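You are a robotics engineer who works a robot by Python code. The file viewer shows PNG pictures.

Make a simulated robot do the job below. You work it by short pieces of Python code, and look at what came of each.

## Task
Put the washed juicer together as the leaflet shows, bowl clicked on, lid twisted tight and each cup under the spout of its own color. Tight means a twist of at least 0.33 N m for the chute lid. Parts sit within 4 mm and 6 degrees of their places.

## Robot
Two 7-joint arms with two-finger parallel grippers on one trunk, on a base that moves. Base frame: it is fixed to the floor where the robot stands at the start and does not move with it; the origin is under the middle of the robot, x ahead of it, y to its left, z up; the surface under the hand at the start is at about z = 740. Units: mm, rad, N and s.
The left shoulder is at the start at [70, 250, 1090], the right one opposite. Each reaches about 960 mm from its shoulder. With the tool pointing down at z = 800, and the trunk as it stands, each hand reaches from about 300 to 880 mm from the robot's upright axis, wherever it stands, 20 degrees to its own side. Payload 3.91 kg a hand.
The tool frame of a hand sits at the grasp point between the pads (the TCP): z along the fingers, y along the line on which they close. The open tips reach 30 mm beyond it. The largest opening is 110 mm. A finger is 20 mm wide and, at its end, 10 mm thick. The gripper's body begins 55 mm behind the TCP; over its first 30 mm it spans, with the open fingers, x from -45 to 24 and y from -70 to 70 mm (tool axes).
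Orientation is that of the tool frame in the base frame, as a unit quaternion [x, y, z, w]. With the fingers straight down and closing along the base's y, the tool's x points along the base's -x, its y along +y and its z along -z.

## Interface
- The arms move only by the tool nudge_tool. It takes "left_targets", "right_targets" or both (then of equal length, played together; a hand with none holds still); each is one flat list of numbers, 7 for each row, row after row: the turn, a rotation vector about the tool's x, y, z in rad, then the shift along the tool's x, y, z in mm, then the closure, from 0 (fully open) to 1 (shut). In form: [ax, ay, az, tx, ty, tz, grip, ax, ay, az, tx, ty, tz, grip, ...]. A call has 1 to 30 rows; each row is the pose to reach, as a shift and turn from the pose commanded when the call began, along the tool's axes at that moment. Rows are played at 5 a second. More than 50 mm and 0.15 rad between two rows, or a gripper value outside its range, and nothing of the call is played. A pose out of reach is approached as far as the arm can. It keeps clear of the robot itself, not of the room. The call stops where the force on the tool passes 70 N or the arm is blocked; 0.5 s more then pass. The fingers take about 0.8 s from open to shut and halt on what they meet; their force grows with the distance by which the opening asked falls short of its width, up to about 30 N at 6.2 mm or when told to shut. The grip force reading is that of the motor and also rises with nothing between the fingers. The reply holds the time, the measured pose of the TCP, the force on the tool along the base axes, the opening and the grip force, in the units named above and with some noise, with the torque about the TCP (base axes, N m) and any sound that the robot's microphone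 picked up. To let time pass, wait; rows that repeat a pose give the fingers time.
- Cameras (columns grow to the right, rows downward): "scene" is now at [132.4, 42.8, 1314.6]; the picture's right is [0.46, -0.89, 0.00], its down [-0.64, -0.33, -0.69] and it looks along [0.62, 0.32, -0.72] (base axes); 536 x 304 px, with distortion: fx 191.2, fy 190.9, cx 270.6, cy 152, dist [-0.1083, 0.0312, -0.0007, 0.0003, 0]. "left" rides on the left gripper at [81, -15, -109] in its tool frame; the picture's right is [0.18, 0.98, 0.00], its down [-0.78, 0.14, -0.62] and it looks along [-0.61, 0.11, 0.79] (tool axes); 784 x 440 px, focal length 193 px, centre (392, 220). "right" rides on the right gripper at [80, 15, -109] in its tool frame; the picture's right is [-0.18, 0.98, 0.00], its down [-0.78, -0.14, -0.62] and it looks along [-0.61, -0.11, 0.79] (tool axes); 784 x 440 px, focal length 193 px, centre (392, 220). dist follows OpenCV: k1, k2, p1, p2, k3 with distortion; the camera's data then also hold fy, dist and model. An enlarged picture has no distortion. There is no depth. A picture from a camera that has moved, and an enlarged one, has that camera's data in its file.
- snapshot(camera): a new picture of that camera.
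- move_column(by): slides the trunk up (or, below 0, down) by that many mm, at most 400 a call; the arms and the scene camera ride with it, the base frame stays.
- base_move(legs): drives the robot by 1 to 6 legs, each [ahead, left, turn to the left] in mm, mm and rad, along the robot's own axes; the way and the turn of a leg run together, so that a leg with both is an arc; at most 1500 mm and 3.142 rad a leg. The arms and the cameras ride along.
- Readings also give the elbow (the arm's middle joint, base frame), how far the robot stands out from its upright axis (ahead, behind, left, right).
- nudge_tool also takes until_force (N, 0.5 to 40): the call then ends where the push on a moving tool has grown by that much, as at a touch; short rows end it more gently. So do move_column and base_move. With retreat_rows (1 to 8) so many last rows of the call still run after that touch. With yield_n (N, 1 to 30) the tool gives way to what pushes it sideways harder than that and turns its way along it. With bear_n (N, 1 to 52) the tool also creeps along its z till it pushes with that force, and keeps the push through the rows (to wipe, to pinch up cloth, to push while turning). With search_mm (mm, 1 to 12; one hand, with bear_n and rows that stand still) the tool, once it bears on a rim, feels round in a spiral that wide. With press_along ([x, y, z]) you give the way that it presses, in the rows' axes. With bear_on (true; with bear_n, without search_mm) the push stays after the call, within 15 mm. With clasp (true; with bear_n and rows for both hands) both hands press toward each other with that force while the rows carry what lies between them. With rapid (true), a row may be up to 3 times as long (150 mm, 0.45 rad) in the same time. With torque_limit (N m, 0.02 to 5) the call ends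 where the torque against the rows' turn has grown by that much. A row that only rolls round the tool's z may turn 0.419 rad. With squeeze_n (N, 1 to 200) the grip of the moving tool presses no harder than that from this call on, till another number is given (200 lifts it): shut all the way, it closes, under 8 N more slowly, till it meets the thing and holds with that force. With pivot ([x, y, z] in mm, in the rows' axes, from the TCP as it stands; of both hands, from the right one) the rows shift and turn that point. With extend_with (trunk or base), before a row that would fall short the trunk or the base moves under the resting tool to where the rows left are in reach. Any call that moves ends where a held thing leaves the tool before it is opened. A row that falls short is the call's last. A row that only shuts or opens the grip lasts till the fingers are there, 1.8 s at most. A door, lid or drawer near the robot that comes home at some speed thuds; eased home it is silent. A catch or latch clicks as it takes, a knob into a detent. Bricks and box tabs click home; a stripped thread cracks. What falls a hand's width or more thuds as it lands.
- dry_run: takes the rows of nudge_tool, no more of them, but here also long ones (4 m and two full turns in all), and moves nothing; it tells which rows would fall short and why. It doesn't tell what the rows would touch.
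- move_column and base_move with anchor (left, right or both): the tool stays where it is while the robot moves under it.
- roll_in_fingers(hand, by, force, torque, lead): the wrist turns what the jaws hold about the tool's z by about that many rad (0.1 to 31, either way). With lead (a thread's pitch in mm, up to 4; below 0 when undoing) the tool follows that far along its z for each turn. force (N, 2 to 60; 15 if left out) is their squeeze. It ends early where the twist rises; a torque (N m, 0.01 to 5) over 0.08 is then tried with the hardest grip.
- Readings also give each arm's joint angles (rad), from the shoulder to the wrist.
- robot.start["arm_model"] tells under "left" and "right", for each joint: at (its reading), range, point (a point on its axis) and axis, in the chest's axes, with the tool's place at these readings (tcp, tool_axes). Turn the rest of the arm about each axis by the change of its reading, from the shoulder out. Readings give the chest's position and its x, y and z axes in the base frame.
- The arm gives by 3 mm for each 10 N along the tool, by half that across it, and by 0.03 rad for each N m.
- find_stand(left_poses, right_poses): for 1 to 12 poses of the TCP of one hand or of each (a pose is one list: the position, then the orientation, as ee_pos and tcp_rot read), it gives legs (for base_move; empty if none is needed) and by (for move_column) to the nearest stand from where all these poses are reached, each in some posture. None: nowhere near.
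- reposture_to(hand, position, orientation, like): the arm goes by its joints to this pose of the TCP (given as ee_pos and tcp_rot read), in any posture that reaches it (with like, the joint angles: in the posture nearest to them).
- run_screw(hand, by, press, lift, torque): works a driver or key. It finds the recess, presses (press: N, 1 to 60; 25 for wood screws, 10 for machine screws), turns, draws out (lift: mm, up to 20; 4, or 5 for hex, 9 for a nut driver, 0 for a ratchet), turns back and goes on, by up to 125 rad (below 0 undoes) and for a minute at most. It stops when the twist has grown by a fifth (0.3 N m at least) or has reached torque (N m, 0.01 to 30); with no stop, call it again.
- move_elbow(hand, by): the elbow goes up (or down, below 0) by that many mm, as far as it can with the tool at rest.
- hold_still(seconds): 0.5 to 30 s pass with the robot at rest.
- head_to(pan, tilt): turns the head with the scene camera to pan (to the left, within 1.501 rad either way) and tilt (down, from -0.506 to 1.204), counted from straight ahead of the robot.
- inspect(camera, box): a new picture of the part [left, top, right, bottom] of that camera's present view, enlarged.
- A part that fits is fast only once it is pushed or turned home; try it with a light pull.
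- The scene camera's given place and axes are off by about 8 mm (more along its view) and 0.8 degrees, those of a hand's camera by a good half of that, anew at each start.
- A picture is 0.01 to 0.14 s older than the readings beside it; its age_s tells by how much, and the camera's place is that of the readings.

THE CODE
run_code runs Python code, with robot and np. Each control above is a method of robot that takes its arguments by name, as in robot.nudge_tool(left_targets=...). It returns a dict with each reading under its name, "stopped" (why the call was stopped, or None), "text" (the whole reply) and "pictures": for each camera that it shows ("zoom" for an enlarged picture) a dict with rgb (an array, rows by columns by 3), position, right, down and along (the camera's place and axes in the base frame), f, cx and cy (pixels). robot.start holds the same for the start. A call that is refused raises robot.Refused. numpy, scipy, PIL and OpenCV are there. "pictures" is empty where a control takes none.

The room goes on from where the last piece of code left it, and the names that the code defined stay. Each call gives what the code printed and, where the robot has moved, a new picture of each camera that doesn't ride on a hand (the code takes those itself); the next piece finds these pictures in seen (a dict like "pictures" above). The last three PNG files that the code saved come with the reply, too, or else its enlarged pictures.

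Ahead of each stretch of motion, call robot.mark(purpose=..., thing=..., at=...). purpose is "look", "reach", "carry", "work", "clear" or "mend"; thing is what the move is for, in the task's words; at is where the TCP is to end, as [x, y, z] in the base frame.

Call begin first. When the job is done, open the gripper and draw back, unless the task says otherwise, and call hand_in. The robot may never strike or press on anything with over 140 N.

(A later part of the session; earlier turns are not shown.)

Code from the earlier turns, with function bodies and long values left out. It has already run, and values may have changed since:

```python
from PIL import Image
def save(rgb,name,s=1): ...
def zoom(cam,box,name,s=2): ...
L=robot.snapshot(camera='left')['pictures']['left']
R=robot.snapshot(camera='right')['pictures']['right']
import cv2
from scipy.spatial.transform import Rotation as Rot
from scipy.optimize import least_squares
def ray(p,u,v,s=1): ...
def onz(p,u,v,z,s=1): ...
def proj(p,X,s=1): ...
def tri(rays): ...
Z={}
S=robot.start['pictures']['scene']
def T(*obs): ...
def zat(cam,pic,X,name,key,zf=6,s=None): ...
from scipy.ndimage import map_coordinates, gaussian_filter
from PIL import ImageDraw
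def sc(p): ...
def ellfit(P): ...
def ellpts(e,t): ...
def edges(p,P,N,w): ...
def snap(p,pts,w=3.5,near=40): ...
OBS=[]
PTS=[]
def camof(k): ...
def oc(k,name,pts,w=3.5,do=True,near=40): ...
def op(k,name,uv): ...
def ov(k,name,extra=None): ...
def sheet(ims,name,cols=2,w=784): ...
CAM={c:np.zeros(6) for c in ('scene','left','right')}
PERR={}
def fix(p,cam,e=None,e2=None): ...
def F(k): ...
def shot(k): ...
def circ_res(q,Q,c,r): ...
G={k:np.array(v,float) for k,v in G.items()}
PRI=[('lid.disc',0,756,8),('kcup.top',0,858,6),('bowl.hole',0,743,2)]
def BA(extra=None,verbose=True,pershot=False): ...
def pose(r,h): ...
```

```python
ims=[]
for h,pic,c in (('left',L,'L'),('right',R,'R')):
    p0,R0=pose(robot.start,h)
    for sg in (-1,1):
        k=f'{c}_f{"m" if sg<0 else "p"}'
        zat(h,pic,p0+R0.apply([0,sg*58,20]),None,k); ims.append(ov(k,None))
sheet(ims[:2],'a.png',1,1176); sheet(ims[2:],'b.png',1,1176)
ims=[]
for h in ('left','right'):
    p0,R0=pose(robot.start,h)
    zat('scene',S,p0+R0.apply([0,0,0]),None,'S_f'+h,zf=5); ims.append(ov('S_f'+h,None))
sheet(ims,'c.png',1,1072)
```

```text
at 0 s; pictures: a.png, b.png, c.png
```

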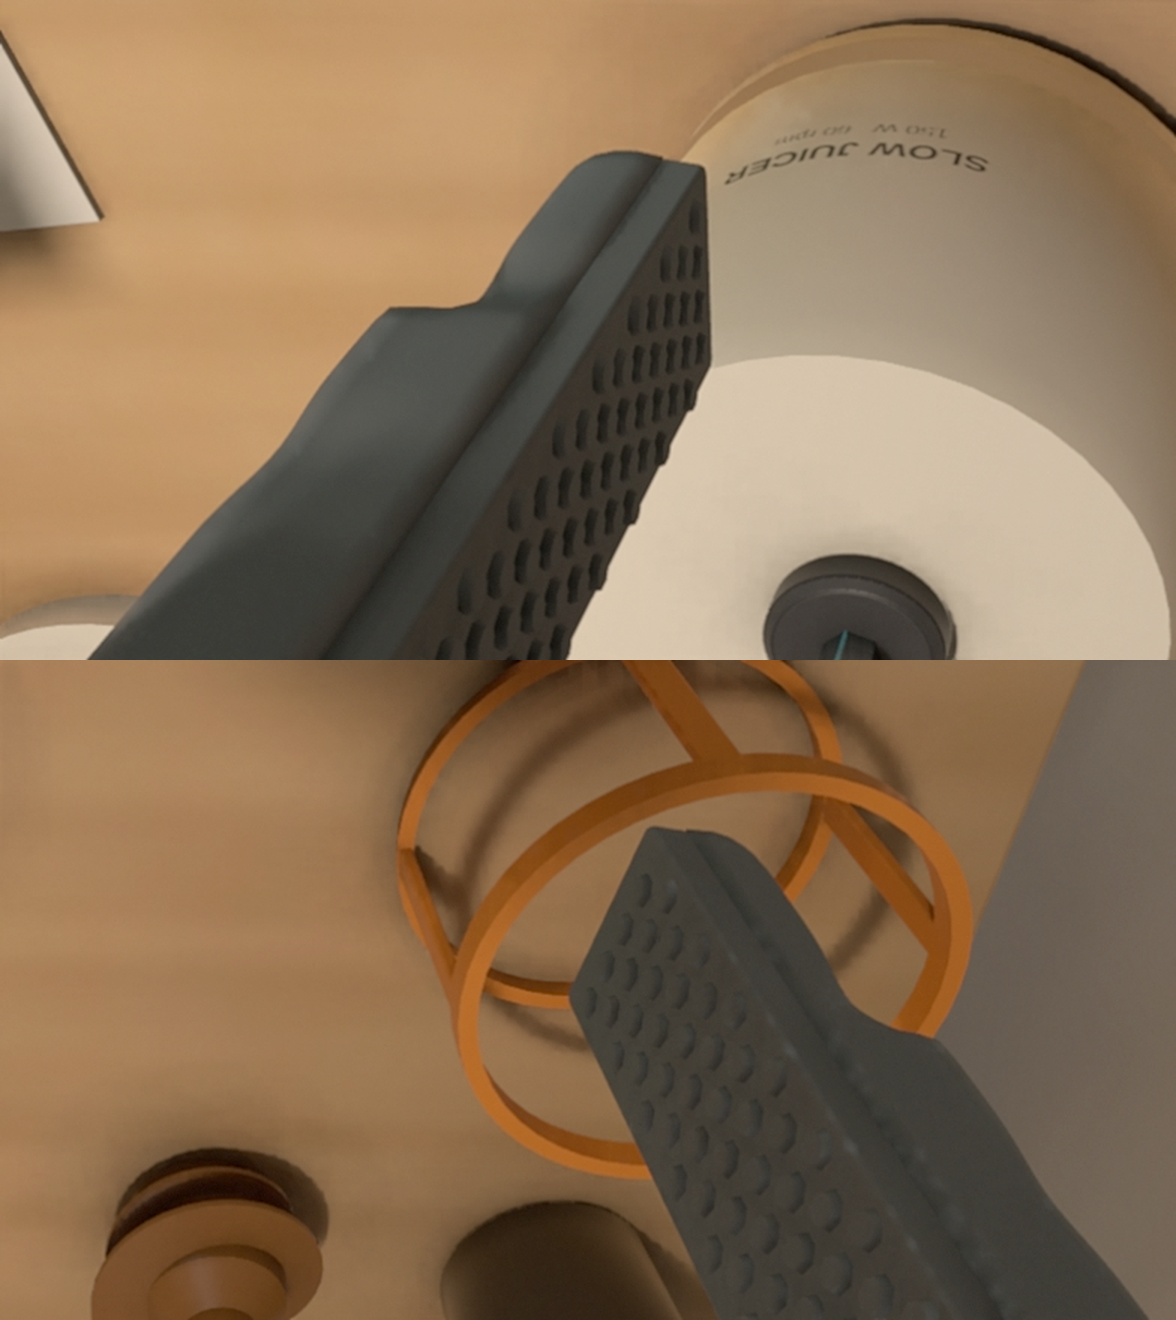

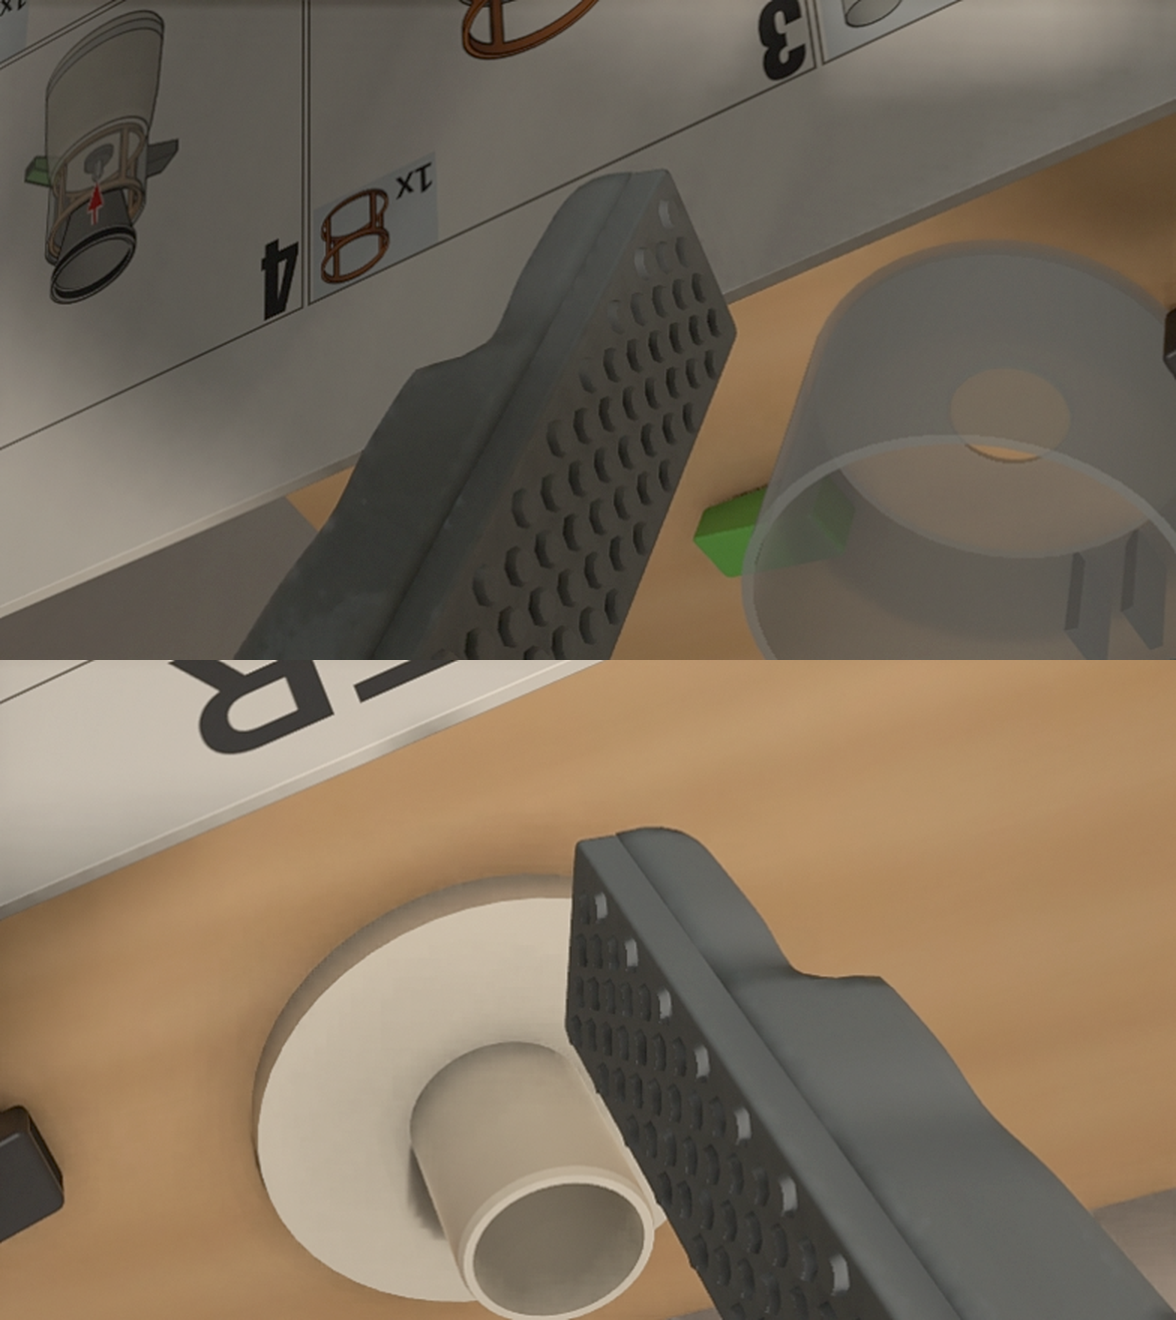

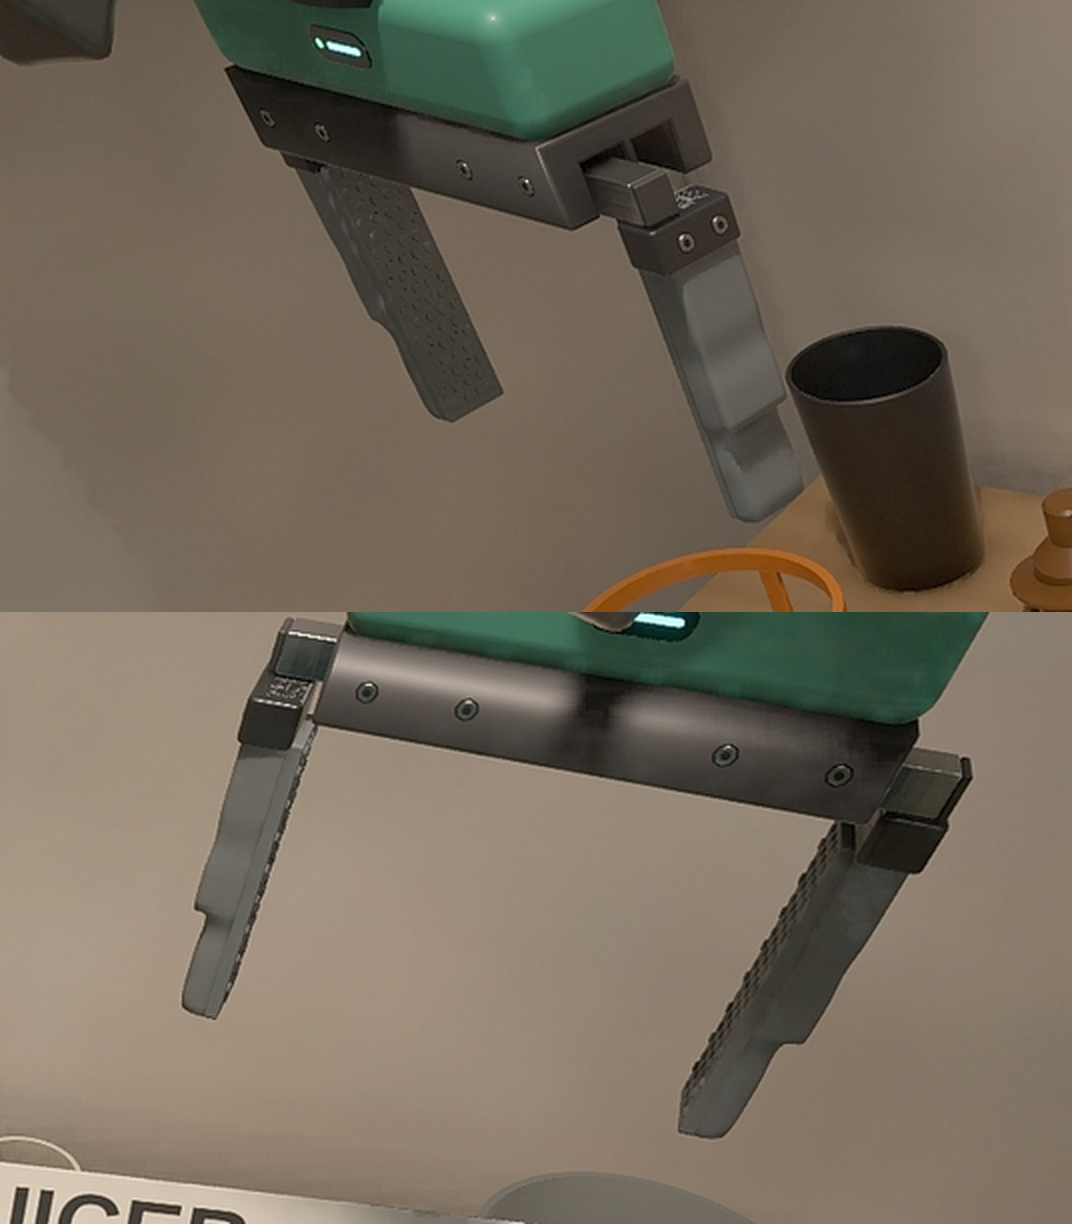

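```python
FING=[('L_fm','left',1,-1,(704,166)),('L_fm','left',-1,-1,(712,366)),('L_fp','left',1,1,(650,167)),('L_fp','left',-1,1,(569,333)),
('R_fm','right',1,-1,(667,169)),('R_fm','right',-1,-1,(737,333)),('R_fp','right',1,1,(577,183)),('R_fp','right',-1,1,(566,368)),
('S_fleft','left',1,1,(452,421)),('S_fleft','left',-1,1,(504,393)),('S_fright','right',1,1,(216,407)),('S_fright','right',1,-1,(678,520)),('S_fright','right',-1,-1,(682,481))]
G['abc']=np.array([10,55.5,30.])
import inspect as _i
def BA(extra=None,verbose=True,pershot=False,only=None):
    names=sorted({n for _,n,_ in OBS}|{n.split('.')[0] for _,n,_ in OBS}|{n for _,n,_ in PTS}|{'abc'})
    shots=sorted({shot(k) for k,_,_ in OBS+PTS}) if pershot else []
    idx={};x0=[]
    for n in names: idx[n]=slice(len(x0),len(x0)+len(G[n])); x0+=list(G[n])
    for c in CAM: idx[c]=slice(len(x0),len(x0)+6); x0+=list(CAM[c])
    for s_ in shots: idx[s_]=slice(len(x0),len(x0)+6); x0+=list(PERR.get(s_,np.zeros(6)))
    sh={k:shot(k) for k,_,_ in OBS+PTS}
    HP={h:pose(robot.start,h) for h in ('left','right')}
    def res(x,det=False):
        out=[];D=[]; qs={k:fix(Z[k],camof(k),x[idx[camof(k)]],x[idx[sh[k]]] if pershot else None) for k in sh}
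        for k,n,Q in OBS:
            z,r=x[idx[n]]; e=circ_res(qs[k],Q,np.r_[x[idx[n.split('.')[0]]],z],r)
            out.append(e/0.5*np.sqrt(min(1,10/len(e)))); D.append((k,n,round(float(np.sqrt(np.mean(e**2))),2)))
        for k,n,uv in PTS:
            e=proj(qs[k],x[idx[n]])[0]-uv; out.append(e/1.0); D.append((k,n,e))
        abc=x[idx['abc']]
        for k,h,a,b,uv in FING:
            q=fix(Z[k],camof(k),x[idx[camof(k)]]); e=proj(q,HP[h][0]+HP[h][1].apply(abc*[a,b,1]))[0]-np.array(uv)/sc(Z[k])
            out.append(e/(1.5)); D.append((k,e))
        out.append((abc-[10,55.5,30])/[.7,1,.7])
        for c in CAM:
            m=1 if c=='scene' else .55
            out.append(x[idx[c]]/(m*np.array([6,6,8,10,10,10])))
        for s_ in shots: out.append(x[idx[s_]]/np.array([.4,.4,.4,1,1,1]))
        for n,i,v,s_ in PRI:
            if n in idx: out.append([(x[idx[n]][i]-v)/s_])
        if 'tip' in idx: out.append((x[idx['tip']][:2]-x[idx['base']])/0.2)
        if extra: out.append(extra(x,idx))
        return D if det else np.concatenate(out)
    so=least_squares(res,np.array(x0),loss='soft_l1',f_scale=2,max_nfev=40)
    sd=np.sqrt(np.diag(np.linalg.pinv(so.jac.T@so.jac)))
    for n in names: G[n]=so.x[idx[n]]
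    for c in CAM: CAM[c]=so.x[idx[c]]
    for s_ in shots: PERR[s_]=so.x[idx[s_]]
    if verbose:
        for n in names+list(CAM): print(n,so.x[idx[n]],'+-',sd[idx[n]])
        print(res(so.x,True))
BA()
```

```text
abc [ 9.6 55.7 30.5] +- [0.1 0.3 0.7]
base [583.5 392.8] +- [0.5 0.2]
base.top [895.2  68.9] +- [1.  0.1]
bowl [ 839.6 -123.2] +- [1.1 0.6]
bowl.hole [748.2  19.5] +- [1.4 0.1]
bowl.top [844.   68.2] +- [1.3 0.2]
cage [554.9 679. ] +- [0.8 0.7]
cage.top [831.7  64.1] +- [1.3 0.2]
fun [424.6 262.9] +- [0.5 0.3]
fun.hole [761.8  23.3] +- [1.1 0.1]
fun.top [786.5  57.8] +- [1.1 0.1]
gcup [374.5 668.8] +- [0.5 0.7]
gcup.top [865.7  42.5] +- [1.3 0.1]
kcup [751.7 742.5] +- [8.1 9.3]
kcup.top [858.  42.] +- [6.  0.6]
lid [814.4 133.4] +- [5.6 2.1]
lid.disc [756.   73.6] +- [8.  1.3]
lid.top [825.   25.9] +- [6.8 0.5]
post [660.7 405.6 958.9] +- [0.9 1.2 1.3]
ptop [424.9 441.2 864.7] +- [0.6 0.3 1.4]
sieve [796.2 437.9] +- [1. 1.]
sieve.top [835.7  58. ] +- [1.3 0.2]
tip [583.4 392.8 928.6] +- [0.5 0.3 1. ]
scene [ 3.8 -2.7 -8.4 -0.2 -6.6  6.8] +- [0.9 0.8 0.8 1.1 1.4 0.9]
left [-4.4  1.6  3.4  8.4 -7.8  6.8] +- [0.2 0.5 0.9 1.  0.9 0.8]
right [-4.9  0.2 -3.6 -6.1  1.9 -8. ] +- [0.2 0.5 0.9 1.1 0.9 0.5]
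[('S_top', 'base.top', 0.16), ('L_top', 'base.top', 0.26), ('R_top', 'base.top', 0.2), ('S_fun', 'fun.top', 0.17), ('L_fun', 'fun.top', 0.37), ('S_fun', 'fun.hole', 0.24), ('L_fun', 'fun.hole', 0.27), ('S_cage', 'cage.top', 0.27), ('L_cage', 'cage.top', 0.31), ('S_top', 'sieve.top', 0.15), ('R_sieve', 'sieve.top', 0.26), ('Sleft', 'gcup.top', 1.24), ('L_gcup', 'gcup.top', 0.24), ('Rbowl', 'bowl.top', 0.26), ('Lbowl', 'bowl.top', 0.88), ('Rbowl', 'bowl.hole', 0.67), ('Lbowl', 'bowl.hole', 1.05), ('Rlid', 'lid.top', 0.14), ('Rlid', 'lid.disc', 0.12), ('Sback', 'kcup.top', 0.59), ('S_top', 'tip', array([0.2, 0.8])), ('L_top', 'tip', array([-0.1,  0.3])), ('R_top', 'tip', array([0.1, 0.2])), ('S_top', 'post', array([0.1, 0.4])), ('R_top', 'post', array([0.1, 0.2])), ('S_push', 'ptop', array([-1. ,  0.8])), ('L_push', 'ptop', array([-0.3,  0.5])), ('L_fm', array([-0.1,  1.9])), ('L_fm', array([-0.6, -0.1])), ('L_fp', array([-0.2, -1.6])), ('L_fp', array([0.5, 1.3])), ('R_fm', array([0.3, 1. ])), ('R_fm', array([-0.2, -0.5])), ('R_fp', array([-0.4, -1.3])), ('R_fp', array([-0.2,  0. ])), ('S_fleft', array([-1.1,  1. ])), ('S_fleft', array([-1. ,  0.4])), ('S_fright', array([0.4, 0.7])), ('S_fright', array([-0.3, -0.4])), ('S_fright', array([-0.5, -1. ]))]
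at 0 s; pictures: none, as the robot has not moved
```

```python
Z['S0']=S;Z['L0']=L;Z['R0']=R
for z in (150,250,350): print(z,[onz(F('L0'),u,v,z,1.5)[:2] for u,v in [(322,0),(360,35),(400,52),(450,58),(490,45),(525,0)]])
for z in (1100,1150,1200): print('chest',z,[onz(F('S0'),u,v,z)[:2] for u,v in [(150,210),(200,240),(260,300)]])
print('edge',[onz(F('L0'),u,v,744,1.5) for u,v in [(0,91),(400,85),(848,76)]],[onz(F('S0'),u,v,744) for u,v in [(129,180),(300,229),(495,283)]])
def TF(*obs): return tri([ray(F(k),u,v,sc(Z[k]) if k[1]!='0' else s_) for k,u,v,*s0 in obs for s_ in [s0[0] if s0 else 1]])
print('leaf',TF(('S0',311,121),('Rbase',444,350),('Lbowl',205,267)),TF(('S0',466,141),('R0',358,371,1.5)), onz(F('L0'),390,270,744,1.5))
print('black spout top corners', TF(('Rbowl',665,291),('Lbowl',601,267)),TF(('Rbowl',703,351),('Lbowl',657,321)),TF(('Rbowl',803,218),('Lbowl',750,232)),TF(('Rbowl',828,280),('Lbowl',797,287)), TF(('Rbowl',793,197),('Lbowl',772,209)))
print('base bottom',[np.linalg.norm(onz(F('S_fun'),u,v,744,2)[:2]-G['base']) for u,v in [(330,42),(450,66),(600,32)]])
print('cage bottom',[np.linalg.norm(onz(F('S_cage'),u,v,744,2)[:2]-G['cage']) for u,v in [(470,505),(570,537),(700,503),(773,410)]])
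print('kcup',onz(F('S_top'),130,300,744,2),onz(F('L_auger'),985,279,744,1.5))
print('auger',TF(('S_top',328,183),('R_top',822,515)))
r=robot.inspect(camera='scene',box=[372,195,442,235]); Z['S_above']=r['pictures']['zoom']; ov('S_above','a.png')
r=robot.inspect(camera='right',box=[240,80,330,140]); Z['R_above']=r['pictures']['zoom']; ov('R_above','b.png')
r=robot.inspect(camera='scene',box=[295,185,385,235]); Z['S_fin']=r['pictures']['zoom']; ov('S_fin','c.png')
```

```text
150 [array([ 228.2, -232.1]), array([ 277.2, -159. ]), array([293.4, -64.6]), array([283.4,  64. ]), array([240.4, 169.9]), array([145.9, 257. ])]
250 [array([ 237.8, -167.4]), array([ 282.1, -101.3]), array([296.7, -15.9]), array([287.7, 100.5]), array([248.8, 196.2]), array([163.3, 275. ])]
350 [array([ 247.3, -102.7]), array([286.9, -43.6]), array([300. ,  32.8]), array([292. , 136.9]), array([257.2, 222.6]), array([180.7, 293.1])]
chest 1100 [array([154.9, 230.6]), array([158.2, 146. ]), array([140.4,  56.5])]
chest 1150 [array([149.5, 187.2]), array([152. , 121.6]), array([138.2,  52.3])]
chest 1200 [array([144.1, 143.9]), array([145.8,  97.3]), array([136.1,  48. ])]
edge [array([ 430.4, -263.8,  744. ]), array([343.4, 218.3, 744. ]), array([246.6, 743.1, 744. ])] [array([237.4, 723.4, 744. ]), array([372.7,  67.8, 744. ]), array([ 463.3, -451. ,  744. ])]
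leaf (array([ 559.8,  138.8, 1003.5]), [1.3, 1.1, 0.9]) (array([ 671.4, -261.3, 1003.8]), [0.6, 0.6]) [600.7 147.3 744. ]
black spout top corners (array([805. , -61.3, 775.8]), [0.0, 0.0]) (array([835.4, -52.9, 774.7]), [0.0, 0.0]) (array([790. ,  -8.8, 762.5]), [1.0, 1.0]) (array([821.5,  -3.3, 759.8]), [0.1, 0.1]) (array([791.5, -11.9, 746. ]), [0.6, 0.6])
base bottom [np.float64(84.95422592410368), np.float64(84.68750097984784), np.float64(85.4731588790687)]
cage bottom [np.float64(63.09890430116533), np.float64(62.437527635656814), np.float64(63.480507127290906), np.float64(63.690790725853724)]
kcup [709.8 707.8 744. ] [702.5 720.8 744. ]
auger (array([720.1, 588.8, 831.9]), [0.7, 0.7])
at 0 s; pictures: a.png, b.png, c.png
```

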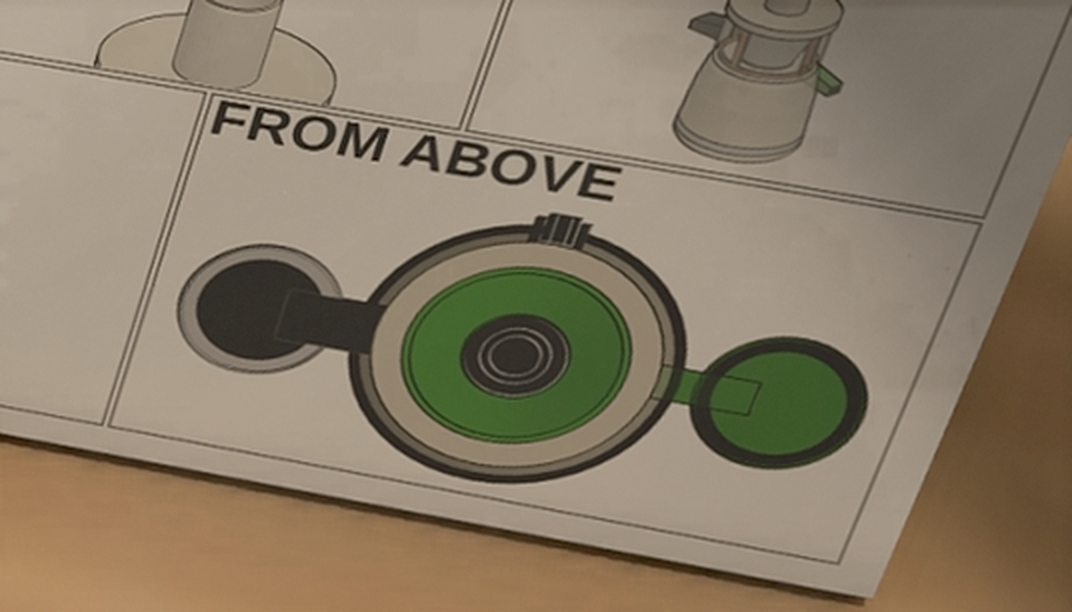

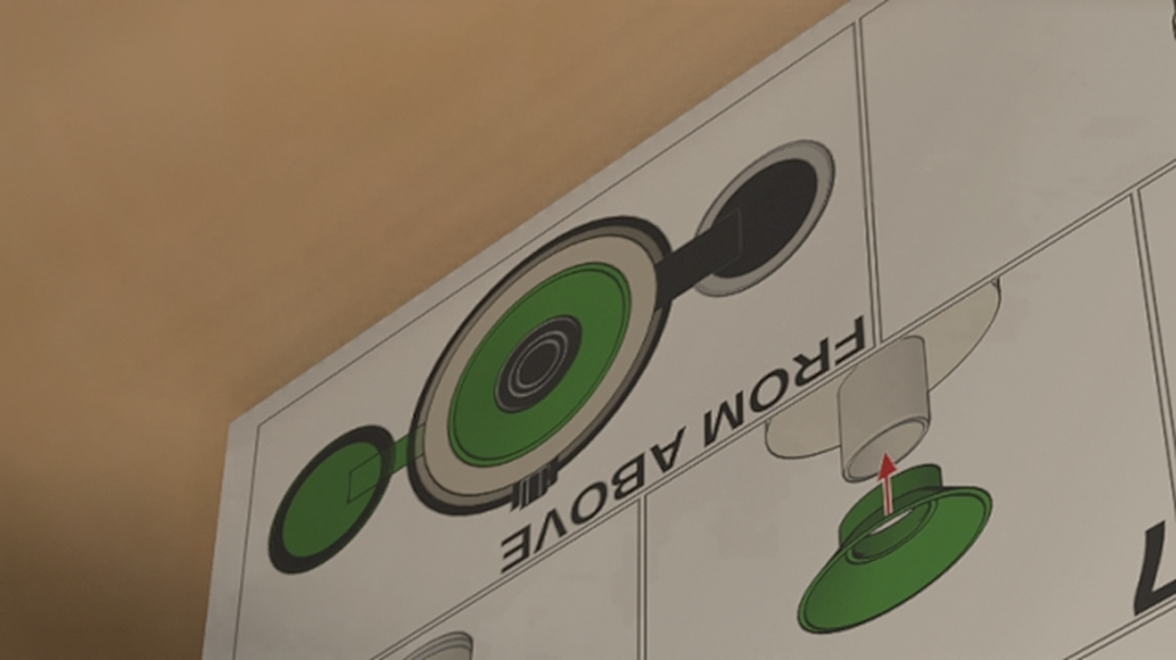

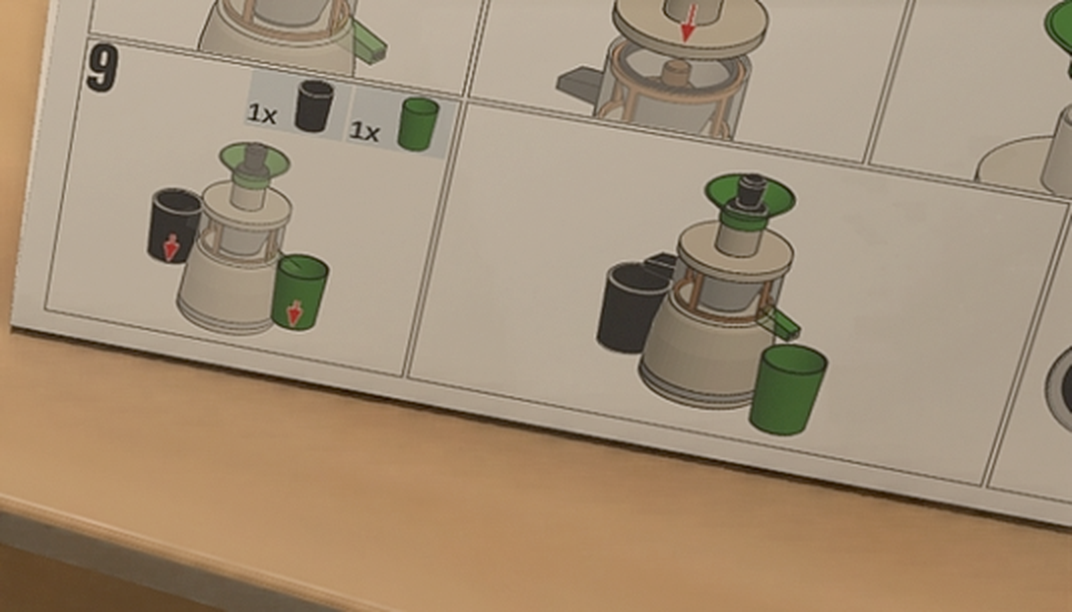

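```python
c1=np.array([559.8,138.8,1003.5]);c2=np.array([671.4,-261.3,1003.8])
c4,e=TF(('S_above',872,598),('R_above',230,424)); print(c4,e)
c3=onz(F('S_fin'),11,326,c4[2],2); print(c3)
ex=(c2-c1)/np.linalg.norm(c2-c1); ey=c3-c1; ey-=ex*(ey@ex); ey/=np.linalg.norm(ey); print(np.linalg.norm(c2-c1),(c3-c1)@ey,(c4-c1)@np.cross(ex,ey))
def rect(k,x0,y0,w,h,s=8):
    xs,ys=np.meshgrid(x0+(np.arange(w*s)+.5)/s,y0+(np.arange(h*s)+.5)/s)
    P=c1+xs.reshape(-1,1)*ex+ys.reshape(-1,1)*ey; uv=proj(F(k),P)-.5
    im=cv2.remap(Z[k]['rgb'],uv[:,0].reshape(xs.shape).astype(np.float32),uv[:,1].reshape(xs.shape).astype(np.float32),cv2.INTER_CUBIC)
    return Image.fromarray((255*(im/255.)**.6).astype(np.uint8))
sheet([rect('S_above',265,205,147,85),rect('R_above',265,205,147,85)],'a.png',1,1176)
```

```text
[ 528.4 -305.4  742.8] [0.4, 0.4]
[415.3  99.4 742.8]
415.37291678683147 300.66194473709646 0.29126878801882805
at 0 s; pictures: a.png
```

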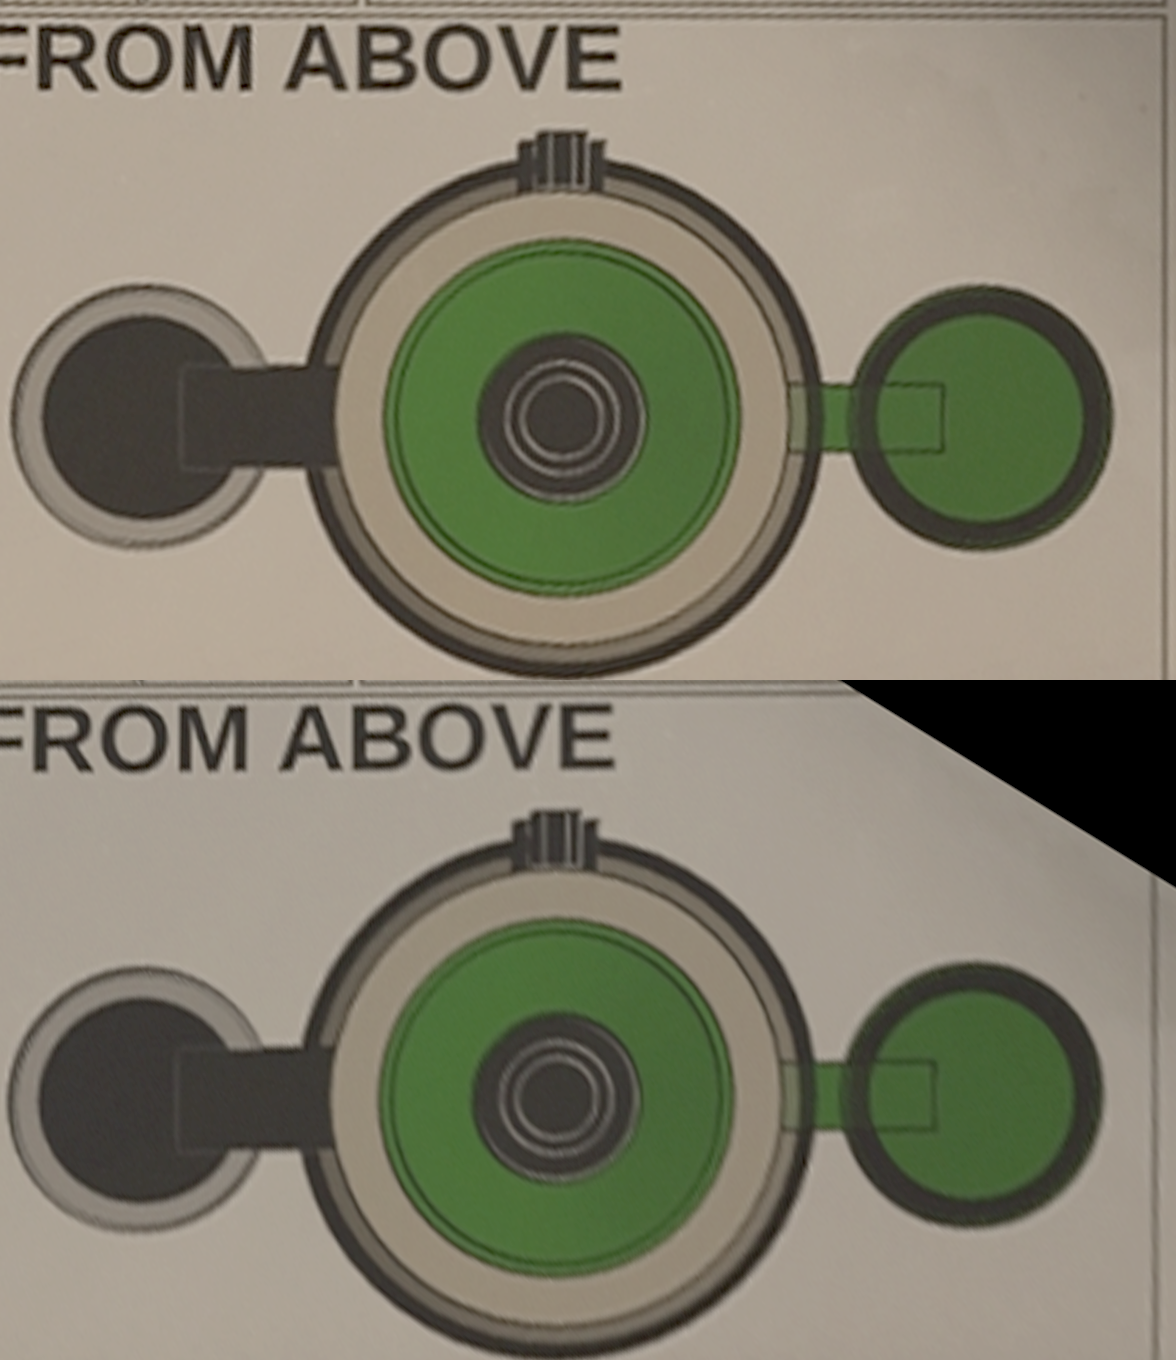

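```python
AM=robot.start['arm_model']
def fk(h,q,chest=None):
    m=AM[h]; Rm=np.eye(3); t=np.zeros(3); pts=[];axs=[]
    for i in range(7):
        p=np.array(m['point'][i]); a=np.array(m['axis'][i]); a=a/np.linalg.norm(a)
        pts.append(Rm@p+t); axs.append(Rm@a)
        Ri=Rot.from_rotvec(a*(q[i]-m['at'][i])).as_matrix()
        t=t+Rm@(p-Ri@p); Rm=Rm@Ri
    P=Rm@np.array(m['tcp'])+t; Rt=Rm@np.array(m['tool_axes']).T; pts=np.array(pts); axs=np.array(axs)
    if chest is not None:
        c,A=chest; P=A@P+c; Rt=A@Rt; pts=pts@A.T+c; axs=axs@A.T
    return P,Rt,pts,axs
def chest_of(r): return np.array(r['chest position']),np.array(r['chest axes']).T
def ik(h,P,Rg,q0,chest,n=60):
    q=np.array(q0,float); lo,hi=np.array(AM[h]['range']).T
    for i in range(n):
        p,Rt,pts,axs=fk(h,q,chest)
        e=np.r_[(P-p)/300,Rot.from_matrix(Rg.as_matrix()@Rt.T).as_rotvec()]
        if np.linalg.norm(e)<1e-4: break
        J=np.r_[np.cross(axs,p-pts).T/300,axs.T]
        dq=J.T@np.linalg.solve(J@J.T+1e-3*np.eye(6),e); dq*=min(1,.3/np.abs(dq).max())
        q=np.clip(q+dq,lo+.03,hi-.03)
    return q,np.linalg.norm(e[:3])*300,pts
def down(yaw_deg): # yaw 0: tool x toward -x (camera on the robot's side)
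    return Rot.from_euler('z',yaw_deg,degrees=True)*Rot.from_quat([0,1,0,0])
def dirv(a): return np.array([np.cos(np.radians(a)),np.sin(np.radians(a)),0.])
def segdist(a,b,c,d):
    t=np.linspace(0,1,40)[:,None]; return np.min(np.linalg.norm((a+(b-a)*t)[:,None]-(c+(d-c)*t)[None],axis=2))
def pl(P,Rg): return list(map(float,P))+list(map(float,Rg.as_quat()))
bc=np.r_[G['bowl'],0]; ba=np.r_[G['base'],0]
Rp=[(bc+66.7*dirv(-74)+[0,0,829],down(16)),(bc+66.7*dirv(-74)+[0,0,1130],down(16)),(ba+66.7*dirv(-80)+[0,0,1060],down(10)),(ba+66.7*dirv(-80)+[0,0,980],down(10)),(np.array([822,135,815.]),down(10)),(ba+[0,0,1050],down(10))]
Lp=[(np.array([555,679,845.]),down(10)),(np.array([796,438,850.]),down(10)),(np.array([720,589,845.]),down(10)),(np.array([738,728,850.]),down(10)),(np.array([425,441,860.]),down(10)),(ba+[0,0,1180],down(10))]
print(robot.find_stand(left_poses=[pl(*a) for a in Lp],right_poses=[pl(*a) for a in Rp])['text'])
for x,y,hd,zz in ((110,122,10,1090),(110,122,10,1240),(120,150,10,1240)):
    ch=(np.array([x,y,zz]),Rot.from_euler('z',hd,degrees=True).as_matrix()); print(x,y,zz)
    for h,PP in (('right',Rp),('left',Lp)):
        q=robot.start[h+'_joint angles']
        for P,Rg in PP:
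            q,e,pts=ik(h,P,Rg,q,ch); print(h,P,round(e,1),q.round(2).tolist(),pts[3],'leaf',round(segdist(pts[3],pts[5],c1,c2)))
r=robot.inspect(camera='scene',box=[130,170,500,304]); Z['S_under']=r['pictures']['zoom']; ov('S_under','a.png')
```

```text
legs: [[225.0, 225.0, 0.0], [0.0, 0.0, 0.262]]
by: 200.0
110 122 1090
right [ 857.9 -187.3  829. ] 0.0 [1.28, 0.87, -1.28, 1.26, -1.77, 1.58, -2.89] [ 529.  -357.9 1019.2] leaf 25
right [ 857.9 -187.3 1130. ] 0.1 [1.84, 0.78, -1.41, 1.07, -1.57, 1.98, -2.94] [ 547.8 -327.5 1173.5] leaf 211
right [ 595.1  327.1 1060. ] 0.0 [1.78, 0.02, -1.41, 1.46, -1.38, 1.76, -1.67] [ 602.1  -36.1 1176.9] leaf 173
right [595.1 327.1 980. ] 0.0 [1.67, 0.04, -1.49, 1.52, -1.47, 1.66, -1.65] [ 610.4  -41.4 1134.4] leaf 131
right [822. 135. 815.] 0.0 [1.46, 0.36, -1.61, 1.2, -1.64, 1.46, -2.29] [ 613.6 -168.5 1047. ] leaf 38
right [ 583.5  392.8 1050. ] 0.0 [1.77, -0.15, -1.41, 1.28, -1.42, 1.75, -1.69] [ 584.3   28.7 1171. ] leaf 168
left [555. 679. 845.] 0.0 [-0.83, 2.11, 0.39, 1.76, 1.88, -1.03, 0.43] [ 240.9  740.7 1221.6] leaf 541
left [796. 438. 850.] 156.9 [-1.12, 2.54, 0.86, 1.25, 2.08, -1.11, 0.63] [ 399.5  643.6 1227. ] leaf 484
left [720. 589. 845.] 10.2 [-1.12, 2.54, 0.6, 1.35, 2.17, -1.02, 0.4] [ 398.5  646.6 1222.9] leaf 482
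left [738. 728. 850.] 47.4 [-1.12, 2.54, 0.38, 0.97, 2.49, -1.08, -0.05] [ 396.9  649.5 1220.2] leaf 571
left [425. 441. 860.] 0.0 [-0.66, 2.54, 0.28, 2.44, 1.68, -0.65, 1.29] [ 307.8  635.1 1343. ] leaf 334
left [ 583.5  392.8 1180. ] 1.0 [-0.6, 2.54, 0.99, 1.73, 2.33, -1.55, 0.88] [ 291.9  623.  1364.7] leaf 448
110 122 1240
right [ 857.9 -187.3  829. ] 0.0 [1.11, 0.78, -1.35, 1.09, -1.81, 1.33, -2.95] [ 530.  -332.2 1112.6] leaf 66
right [ 857.9 -187.3 1130. ] 0.0 [1.51, 0.86, -1.25, 1.25, -1.7, 1.82, -2.88] [ 539.6 -354.4 1230.4] leaf 259
right [ 595.1  327.1 1060. ] 0.0 [1.42, 0.03, -1.38, 1.54, -1.73, 1.76, -1.66] [ 608.2  -37.4 1185. ] leaf 181
right [595.1 327.1 980. ] 0.0 [1.32, 0.04, -1.46, 1.53, -1.82, 1.66, -1.68] [ 601.   -42.4 1143.7] leaf 140
right [822. 135. 815.] 0.0 [1.18, 0.28, -1.51, 1.01, -1.86, 1.34, -2.39] [ 591.5 -140.7 1095.2] leaf 75
right [ 583.5  392.8 1050. ] 0.0 [1.42, -0.14, -1.4, 1.36, -1.76, 1.73, -1.67] [ 590.    26.4 1185.5] leaf 182
left [555. 679. 845.] 15.4 [-1.12, 2.36, 0.21, 1.63, 2.05, -0.57, 0.36] [ 346.2  698.9 1349. ] leaf 543
left [796. 438. 850.] 257.5 [-1.12, 2.54, 0.67, 1.26, 2.14, -0.81, 0.63] [ 398.8  645.8 1373.9] leaf 547
left [720. 589. 845.] 152.6 [-1.12, 2.54, 0.43, 1.28, 2.3, -0.72, 0.32] [ 397.3  648.8 1370.7] leaf 558
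left [738. 728. 850.] 195.6 [-1.12, 2.54, 0.26, 0.95, 2.69, -0.83, -0.16] [ 395.7  651.2 1368.9] leaf 641
left [425. 441. 860.] 36.3 [-1.09, 2.54, -0.03, 2.33, 2.83, 0.32, 0.08] [ 388.5  654.7 1376. ] leaf 428
left [ 583.5  392.8 1180. ] 0.2 [-0.72, 2.54, 0.83, 1.94, 2.17, -1.22, 0.96] [ 323.6  630.3 1486.3] leaf 447
120 150 1240
right [ 857.9 -187.3  829. ] 0.0 [1.1, 0.84, -1.36, 1.12, -1.79, 1.31, -2.97] [ 527.6 -323.4 1117.1] leaf 68
right [ 857.9 -187.3 1130. ] 0.0 [1.51, 0.92, -1.25, 1.28, -1.69, 1.82, -2.91] [ 534.8 -345.  1230.6] leaf 259
right [ 595.1  327.1 1060. ] 0.0 [1.42, 0.1, -1.38, 1.65, -1.71, 1.76, -1.62] [ 622.5  -36.5 1184.1] leaf 181
right [595.1 327.1 980. ] 0.0 [1.32, 0.11, -1.47, 1.63, -1.82, 1.66, -1.64] [ 614.9  -41.9 1142.6] leaf 139
right [822. 135. 815.] 0.0 [1.18, 0.36, -1.52, 1.11, -1.86, 1.34, -2.37] [ 598.2 -145.8 1096.6] leaf 77
right [ 583.5  392.8 1050. ] 0.0 [1.41, -0.07, -1.4, 1.48, -1.74, 1.74, -1.62] [ 608.6   27.6 1182.5] leaf 180
left [555. 679. 845.] 9.6 [-1.12, 2.36, 0.23, 1.71, 1.93, -0.56, 0.51] [ 355.8  727.2 1349. ] leaf 542
left [796. 438. 850.] 257.6 [-1.12, 2.54, 0.69, 1.31, 2.07, -0.81, 0.72] [ 409.   673.4 1374.3] leaf 553
left [720. 589. 845.] 145.1 [-1.12, 2.54, 0.46, 1.36, 2.21, -0.71, 0.44] [ 407.6  676.4 1371.1] leaf 558
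left [738. 728. 850.] 172.0 [-1.12, 2.54, 0.29, 1.05, 2.61, -0.79, -0.06] [ 406.   678.8 1369.2] leaf 651
left [425. 441. 860.] 30.7 [-1.1, 2.54, 0.02, 2.37, 2.83, 0.4, 0.06] [ 399.7  682.1 1374.7] leaf 434
left [ 583.5  392.8 1180. ] 0.8 [-0.78, 2.54, 0.94, 1.97, 2.13, -1.26, 1.07] [ 346.9  659.5 1474. ] leaf 447
at 0 s; pictures: scene, a.png
```

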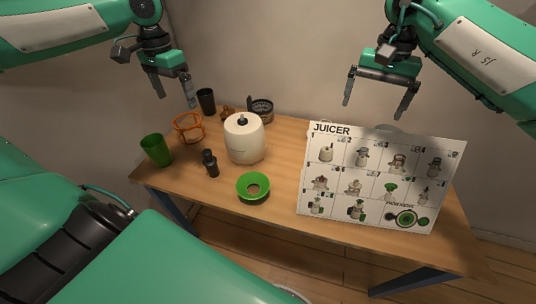

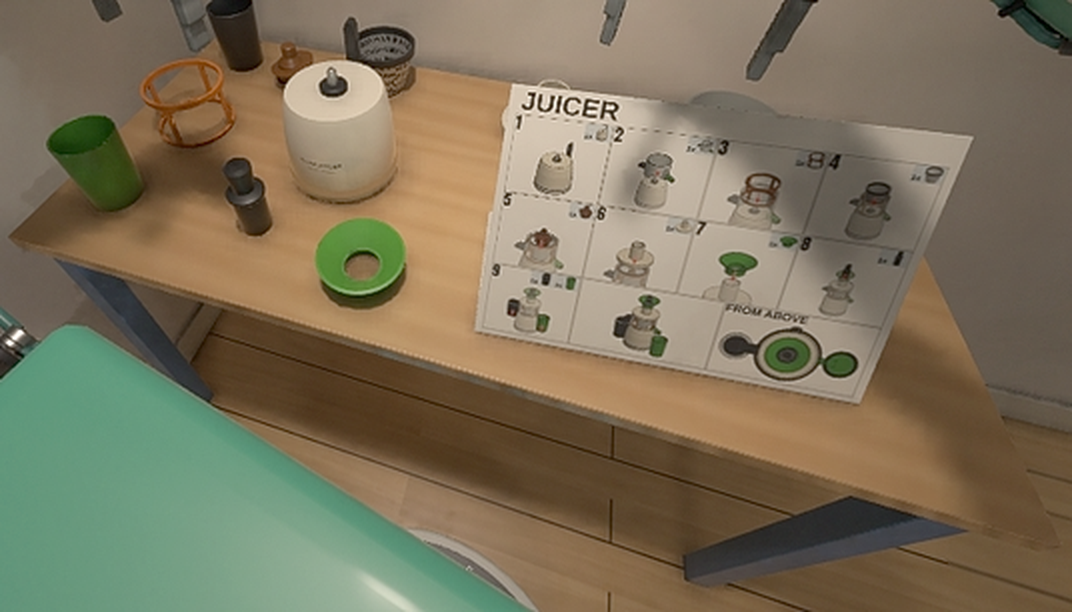

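```python
print('left wall',[onz(F('L0'),u,v,0,1.5) for u,v in [(705,75),(717,0)]],[onz(F('S_under'),u,v,0,2) for u,v in [(190,365),(215,325)]])
print('back wall',[onz(F('S_under'),u,v,0,2) for u,v in [(1010,420),(1070,435)]], 'legs',[onz(F('S_under'),u,v,0,2) for u,v in [(210,400),(688,580),(686,556)]])
print('back edge',[onz(F('S_under'),u,v,743,2) for u,v in [(270,47),(500,80)]],onz(F('Rlid'),800,505,743,1.5))
def ikpref(h,P,Rg,q0,ch,j1):
    # posture with a given first joint
    lo,hi=np.array(AM[h]['range']).T
    def f(q):
        p,Rt,_,_=fk(h,q,ch); return np.r_[(P-p)/300,Rot.from_matrix(Rg.as_matrix()@Rt.T).as_rotvec(),0.02*(q[0]-j1)]
    s=least_squares(f,np.clip(q0,lo+.05,hi-.05),bounds=(lo+.03,hi-.03)); return s.x,np.linalg.norm(s.fun[:6])*300,fk(h,s.x,ch)[2]
qR=np.array([1.5,.5,-1.3,1.3,-1.6,1.5,-2.2]); qL=np.array([1.5,.5,-1.3,1.3,1.6,-1.5,2.2])
print(fk('left',qL)[0],fk('right',qR)[0],fk('left',qL*[1,1,-1,1,1,1,1])[0],fk('left',qL*[1,1,-1,1,1,1,1])[1].round(2))
```

```text
left wall [array([184.9, 788.8,   0. ]), array([ 30.9, 757.6,   0. ])] [array([346.5, 815.7,   0. ]), array([464. , 835.5,   0. ])]
back wall [array([ 1162.1, -1067.3,     0. ]), array([ 1184.7, -1184.3,     0. ])] legs [array([302.7, 705.2,   0. ]), array([ 481. , -408.9,    0. ]), array([ 520.4, -400.7,    0. ])]
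back edge [array([805. , 717.7, 743. ]), array([911.6, 248.6, 743. ])] [910.2 240.2 743. ]
[ 715.2  125.4 -122.6] [ 723.1 -136.3 -124.5] [384.2 776.9 266.8] [[-0.9 -0.4  0.1]
 [ 0.4 -0.9 -0.2]
 [ 0.2 -0.1  1. ]]
at 0 s; pictures: none, as the robot has not moved
```

```python
U=dirv(10.3);V=dirv(100.3)
ch=(np.array([190,36,1290.]),np.eye(3))
def show(h,P,Rg,js,q0):
    for j1 in js:
        q,e,pts=ikpref(h,np.array(P,float),Rg,q0,ch,j1); print(h,np.array(P,float),round(e,1),q.round(2).tolist(),pts[3],'v',round(pts[3]@V),'leaf',round(segdist(pts[3],pts[5],c1,c2)),round(segdist(pts[2],pts[3],c1,c2)))
for yaw in (0,-10):
    show('right',bc+66.7*dirv(yaw-90)+[0,0,829],down(yaw),(1.0,1.2,1.4),qR)
    show('right',bc+66.7*dirv(yaw+90)+[0,0,829],down(yaw),(1.0,1.2,1.4),qR)
show('right',ba+66.7*dirv(-100)+[0,0,980],down(-10),(1.0,1.3,1.6),qR)
show('right',ba+66.7*dirv(80)+[0,0,980],down(-10),(1.0,1.3,1.6),qR)
for P in ([555,679,845],[796,438,850],[720,589,845],[583,393,1000],[820,135,815]):
    show('left',P,down(45),(0.3,.7,1.1),qL)
```

```text
right [ 839.6 -189.9  829. ] 0.0 [1.0, 0.56, -1.34, 1.27, -2.01, 1.36, -2.44] [ 554.1 -409.7 1105.5] v -502 leaf 73 215
right [ 839.6 -189.9  829. ] 0.0 [1.2, 0.56, -1.69, 1.27, -1.79, 1.18, -2.37] [ 580.7 -412.9 1162.4] v -510 leaf 99 237
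right [ 839.6 -189.9  829. ] 0.0 [1.4, 0.51, -2.05, 1.27, -1.55, 0.99, -2.35] [ 607.3 -396.  1221.1] v -498 leaf 122 264
right [839.6 -56.5 829. ] 0.0 [1.0, 0.31, -1.33, 1.18, -2.09, 1.42, -2.29] [ 585.4 -317.7 1085.9] v -417 leaf 60 132
right [839.6 -56.5 829. ] 0.0 [1.2, 0.32, -1.69, 1.18, -1.82, 1.22, -2.22] [ 615.8 -321.7 1148.9] v -427 leaf 103 167
right [839.6 -56.5 829. ] 0.0 [1.4, 0.26, -2.07, 1.18, -1.52, 1.01, -2.19] [ 640.7 -299.8 1215.3] v -410 leaf 144 217
right [ 828.  -188.9  829. ] 0.0 [1.0, 0.58, -1.36, 1.32, -2.0, 1.35, -2.23] [ 550.2 -417.5 1107.5] v -509 leaf 70 223
right [ 828.  -188.9  829. ] 0.0 [1.2, 0.58, -1.7, 1.32, -1.8, 1.18, -2.17] [ 576.9 -419.8 1163.7] v -516 leaf 94 244
right [ 828.  -188.9  829. ] 0.0 [1.4, 0.53, -2.05, 1.32, -1.58, 0.99, -2.14] [ 603.7 -403.1 1221.8] v -505 leaf 116 269
right [851.1 -57.5 829. ] 0.0 [1.0, 0.28, -1.3, 1.13, -2.1, 1.42, -2.16] [ 587.5 -309.3 1085.2] v -409 leaf 61 126
right [851.1 -57.5 829. ] 0.0 [1.2, 0.3, -1.69, 1.13, -1.81, 1.23, -2.08] [ 617.7 -314.5 1148.4] v -420 leaf 106 163
right [851.1 -57.5 829. ] 0.0 [1.4, 0.24, -2.08, 1.13, -1.48, 1.01, -2.06] [ 642.2 -292.5 1214.9] v -403 leaf 148 215
right [571.9 327.1 980. ] 7.9 [1.2, -0.37, -1.57, 1.33, -1.94, 1.61, -1.28] [ 597.2  -51.8 1158.5] v -158 leaf 156 156
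right [571.9 327.1 980. ] 7.9 [1.2, -0.37, -1.57, 1.33, -1.93, 1.6, -1.28] [ 597.8  -51.8 1160.1] v -158 leaf 157 157
right [571.9 327.1 980. ] 7.9 [1.21, -0.37, -1.58, 1.33, -1.93, 1.6, -1.28] [ 598.4  -51.8 1161.8] v -158 leaf 159 159
right [595.1 458.5 980. ] 118.3 [1.21, -0.37, -1.57, 1.26, -1.94, 1.39, -1.34] [ 599.1  -51.8 1163.6] v -158 leaf 160 161
right [595.1 458.5 980. ] 118.3 [1.21, -0.37, -1.57, 1.26, -1.93, 1.39, -1.34] [ 599.2  -51.8 1163.8] v -158 leaf 160 161
right [595.1 458.5 980. ] 118.3 [1.21, -0.37, -1.57, 1.26, -1.93, 1.39, -1.34] [ 599.2  -51.8 1163.9] v -158 leaf 161 161
left [555. 679. 845.] 0.0 [0.3, 1.56, -1.01, 1.63, 1.51, -0.87, 0.87] [ 272.9  684.1 1275.1] v 624 leaf 541 494
left [555. 679. 845.] 0.0 [0.7, 1.56, -1.41, 1.63, 1.51, -0.86, 0.87] [ 273.8  684.1 1276.1] v 624 leaf 541 494
left [555. 679. 845.] 0.0 [1.1, 1.56, -1.82, 1.63, 1.52, -0.86, 0.87] [ 274.6  684.1 1277.1] v 624 leaf 541 494
left [796. 438. 850.] 0.0 [0.44, 0.32, 0.0, 1.4, 0.31, -1.85, 0.73] [435.9 412.1 956.6] v 327 leaf 282 296
left [796. 438. 850.] 0.0 [0.7, 0.82, -0.86, 1.4, 1.03, -1.48, 1.19] [ 450.8  565.6 1082.5] v 476 leaf 366 401
left [796. 438. 850.] 0.0 [1.1, 0.92, -1.52, 1.4, 1.34, -1.21, 1.3] [ 487.2  590.7 1176.2] v 494 leaf 378 423
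left [720. 589. 845.] 0.0 [0.3, 0.9, -0.3, 1.42, 0.93, -1.55, 0.84] [ 350.2  594.8 1056.1] v 523 leaf 454 428
left [720. 589. 845.] 0.0 [0.7, 1.16, -1.06, 1.42, 1.3, -1.23, 1.0] [ 377.3  644.4 1164.3] v 567 leaf 474 450
left [720. 589. 845.] 0.0 [1.1, 1.2, -1.62, 1.42, 1.47, -1.06, 1.04] [ 402.8  649.5 1216.6] v 567 leaf 476 456
left [ 583.  393. 1000.] 0.0 [0.3, 1.18, -0.46, 2.28, 1.21, -1.71, 1.61] [ 321.3  651.3 1144.6] v 583 leaf 316 458
left [ 583.  393. 1000.] 0.0 [0.7, 1.33, -0.95, 2.28, 1.29, -1.52, 1.68] [ 337.1  669.  1214.7] v 598 leaf 316 470
left [ 583.  393. 1000.] 0.0 [1.1, 1.37, -1.39, 2.28, 1.32, -1.42, 1.71] [ 346.9  672.2 1250.1] v 599 leaf 316 475
left [820. 135. 815.] 0.0 [0.48, -0.28, 0.0, 1.24, -0.25, -1.74, 0.88] [454.2 173.5 960.8] v 90 leaf 38 119
left [820. 135. 815.] 0.0 [0.7, 0.21, -0.83, 1.24, 0.63, -1.63, 1.45] [521.6 354.6 999.3] v 256 leaf 151 219
left [820. 135. 815.] 0.0 [1.1, 0.36, -1.57, 1.24, 1.2, -1.28, 1.72] [ 596.6  407.5 1119.5] v 294 leaf 206 289
at 0 s; pictures: none, as the robot has not moved
```

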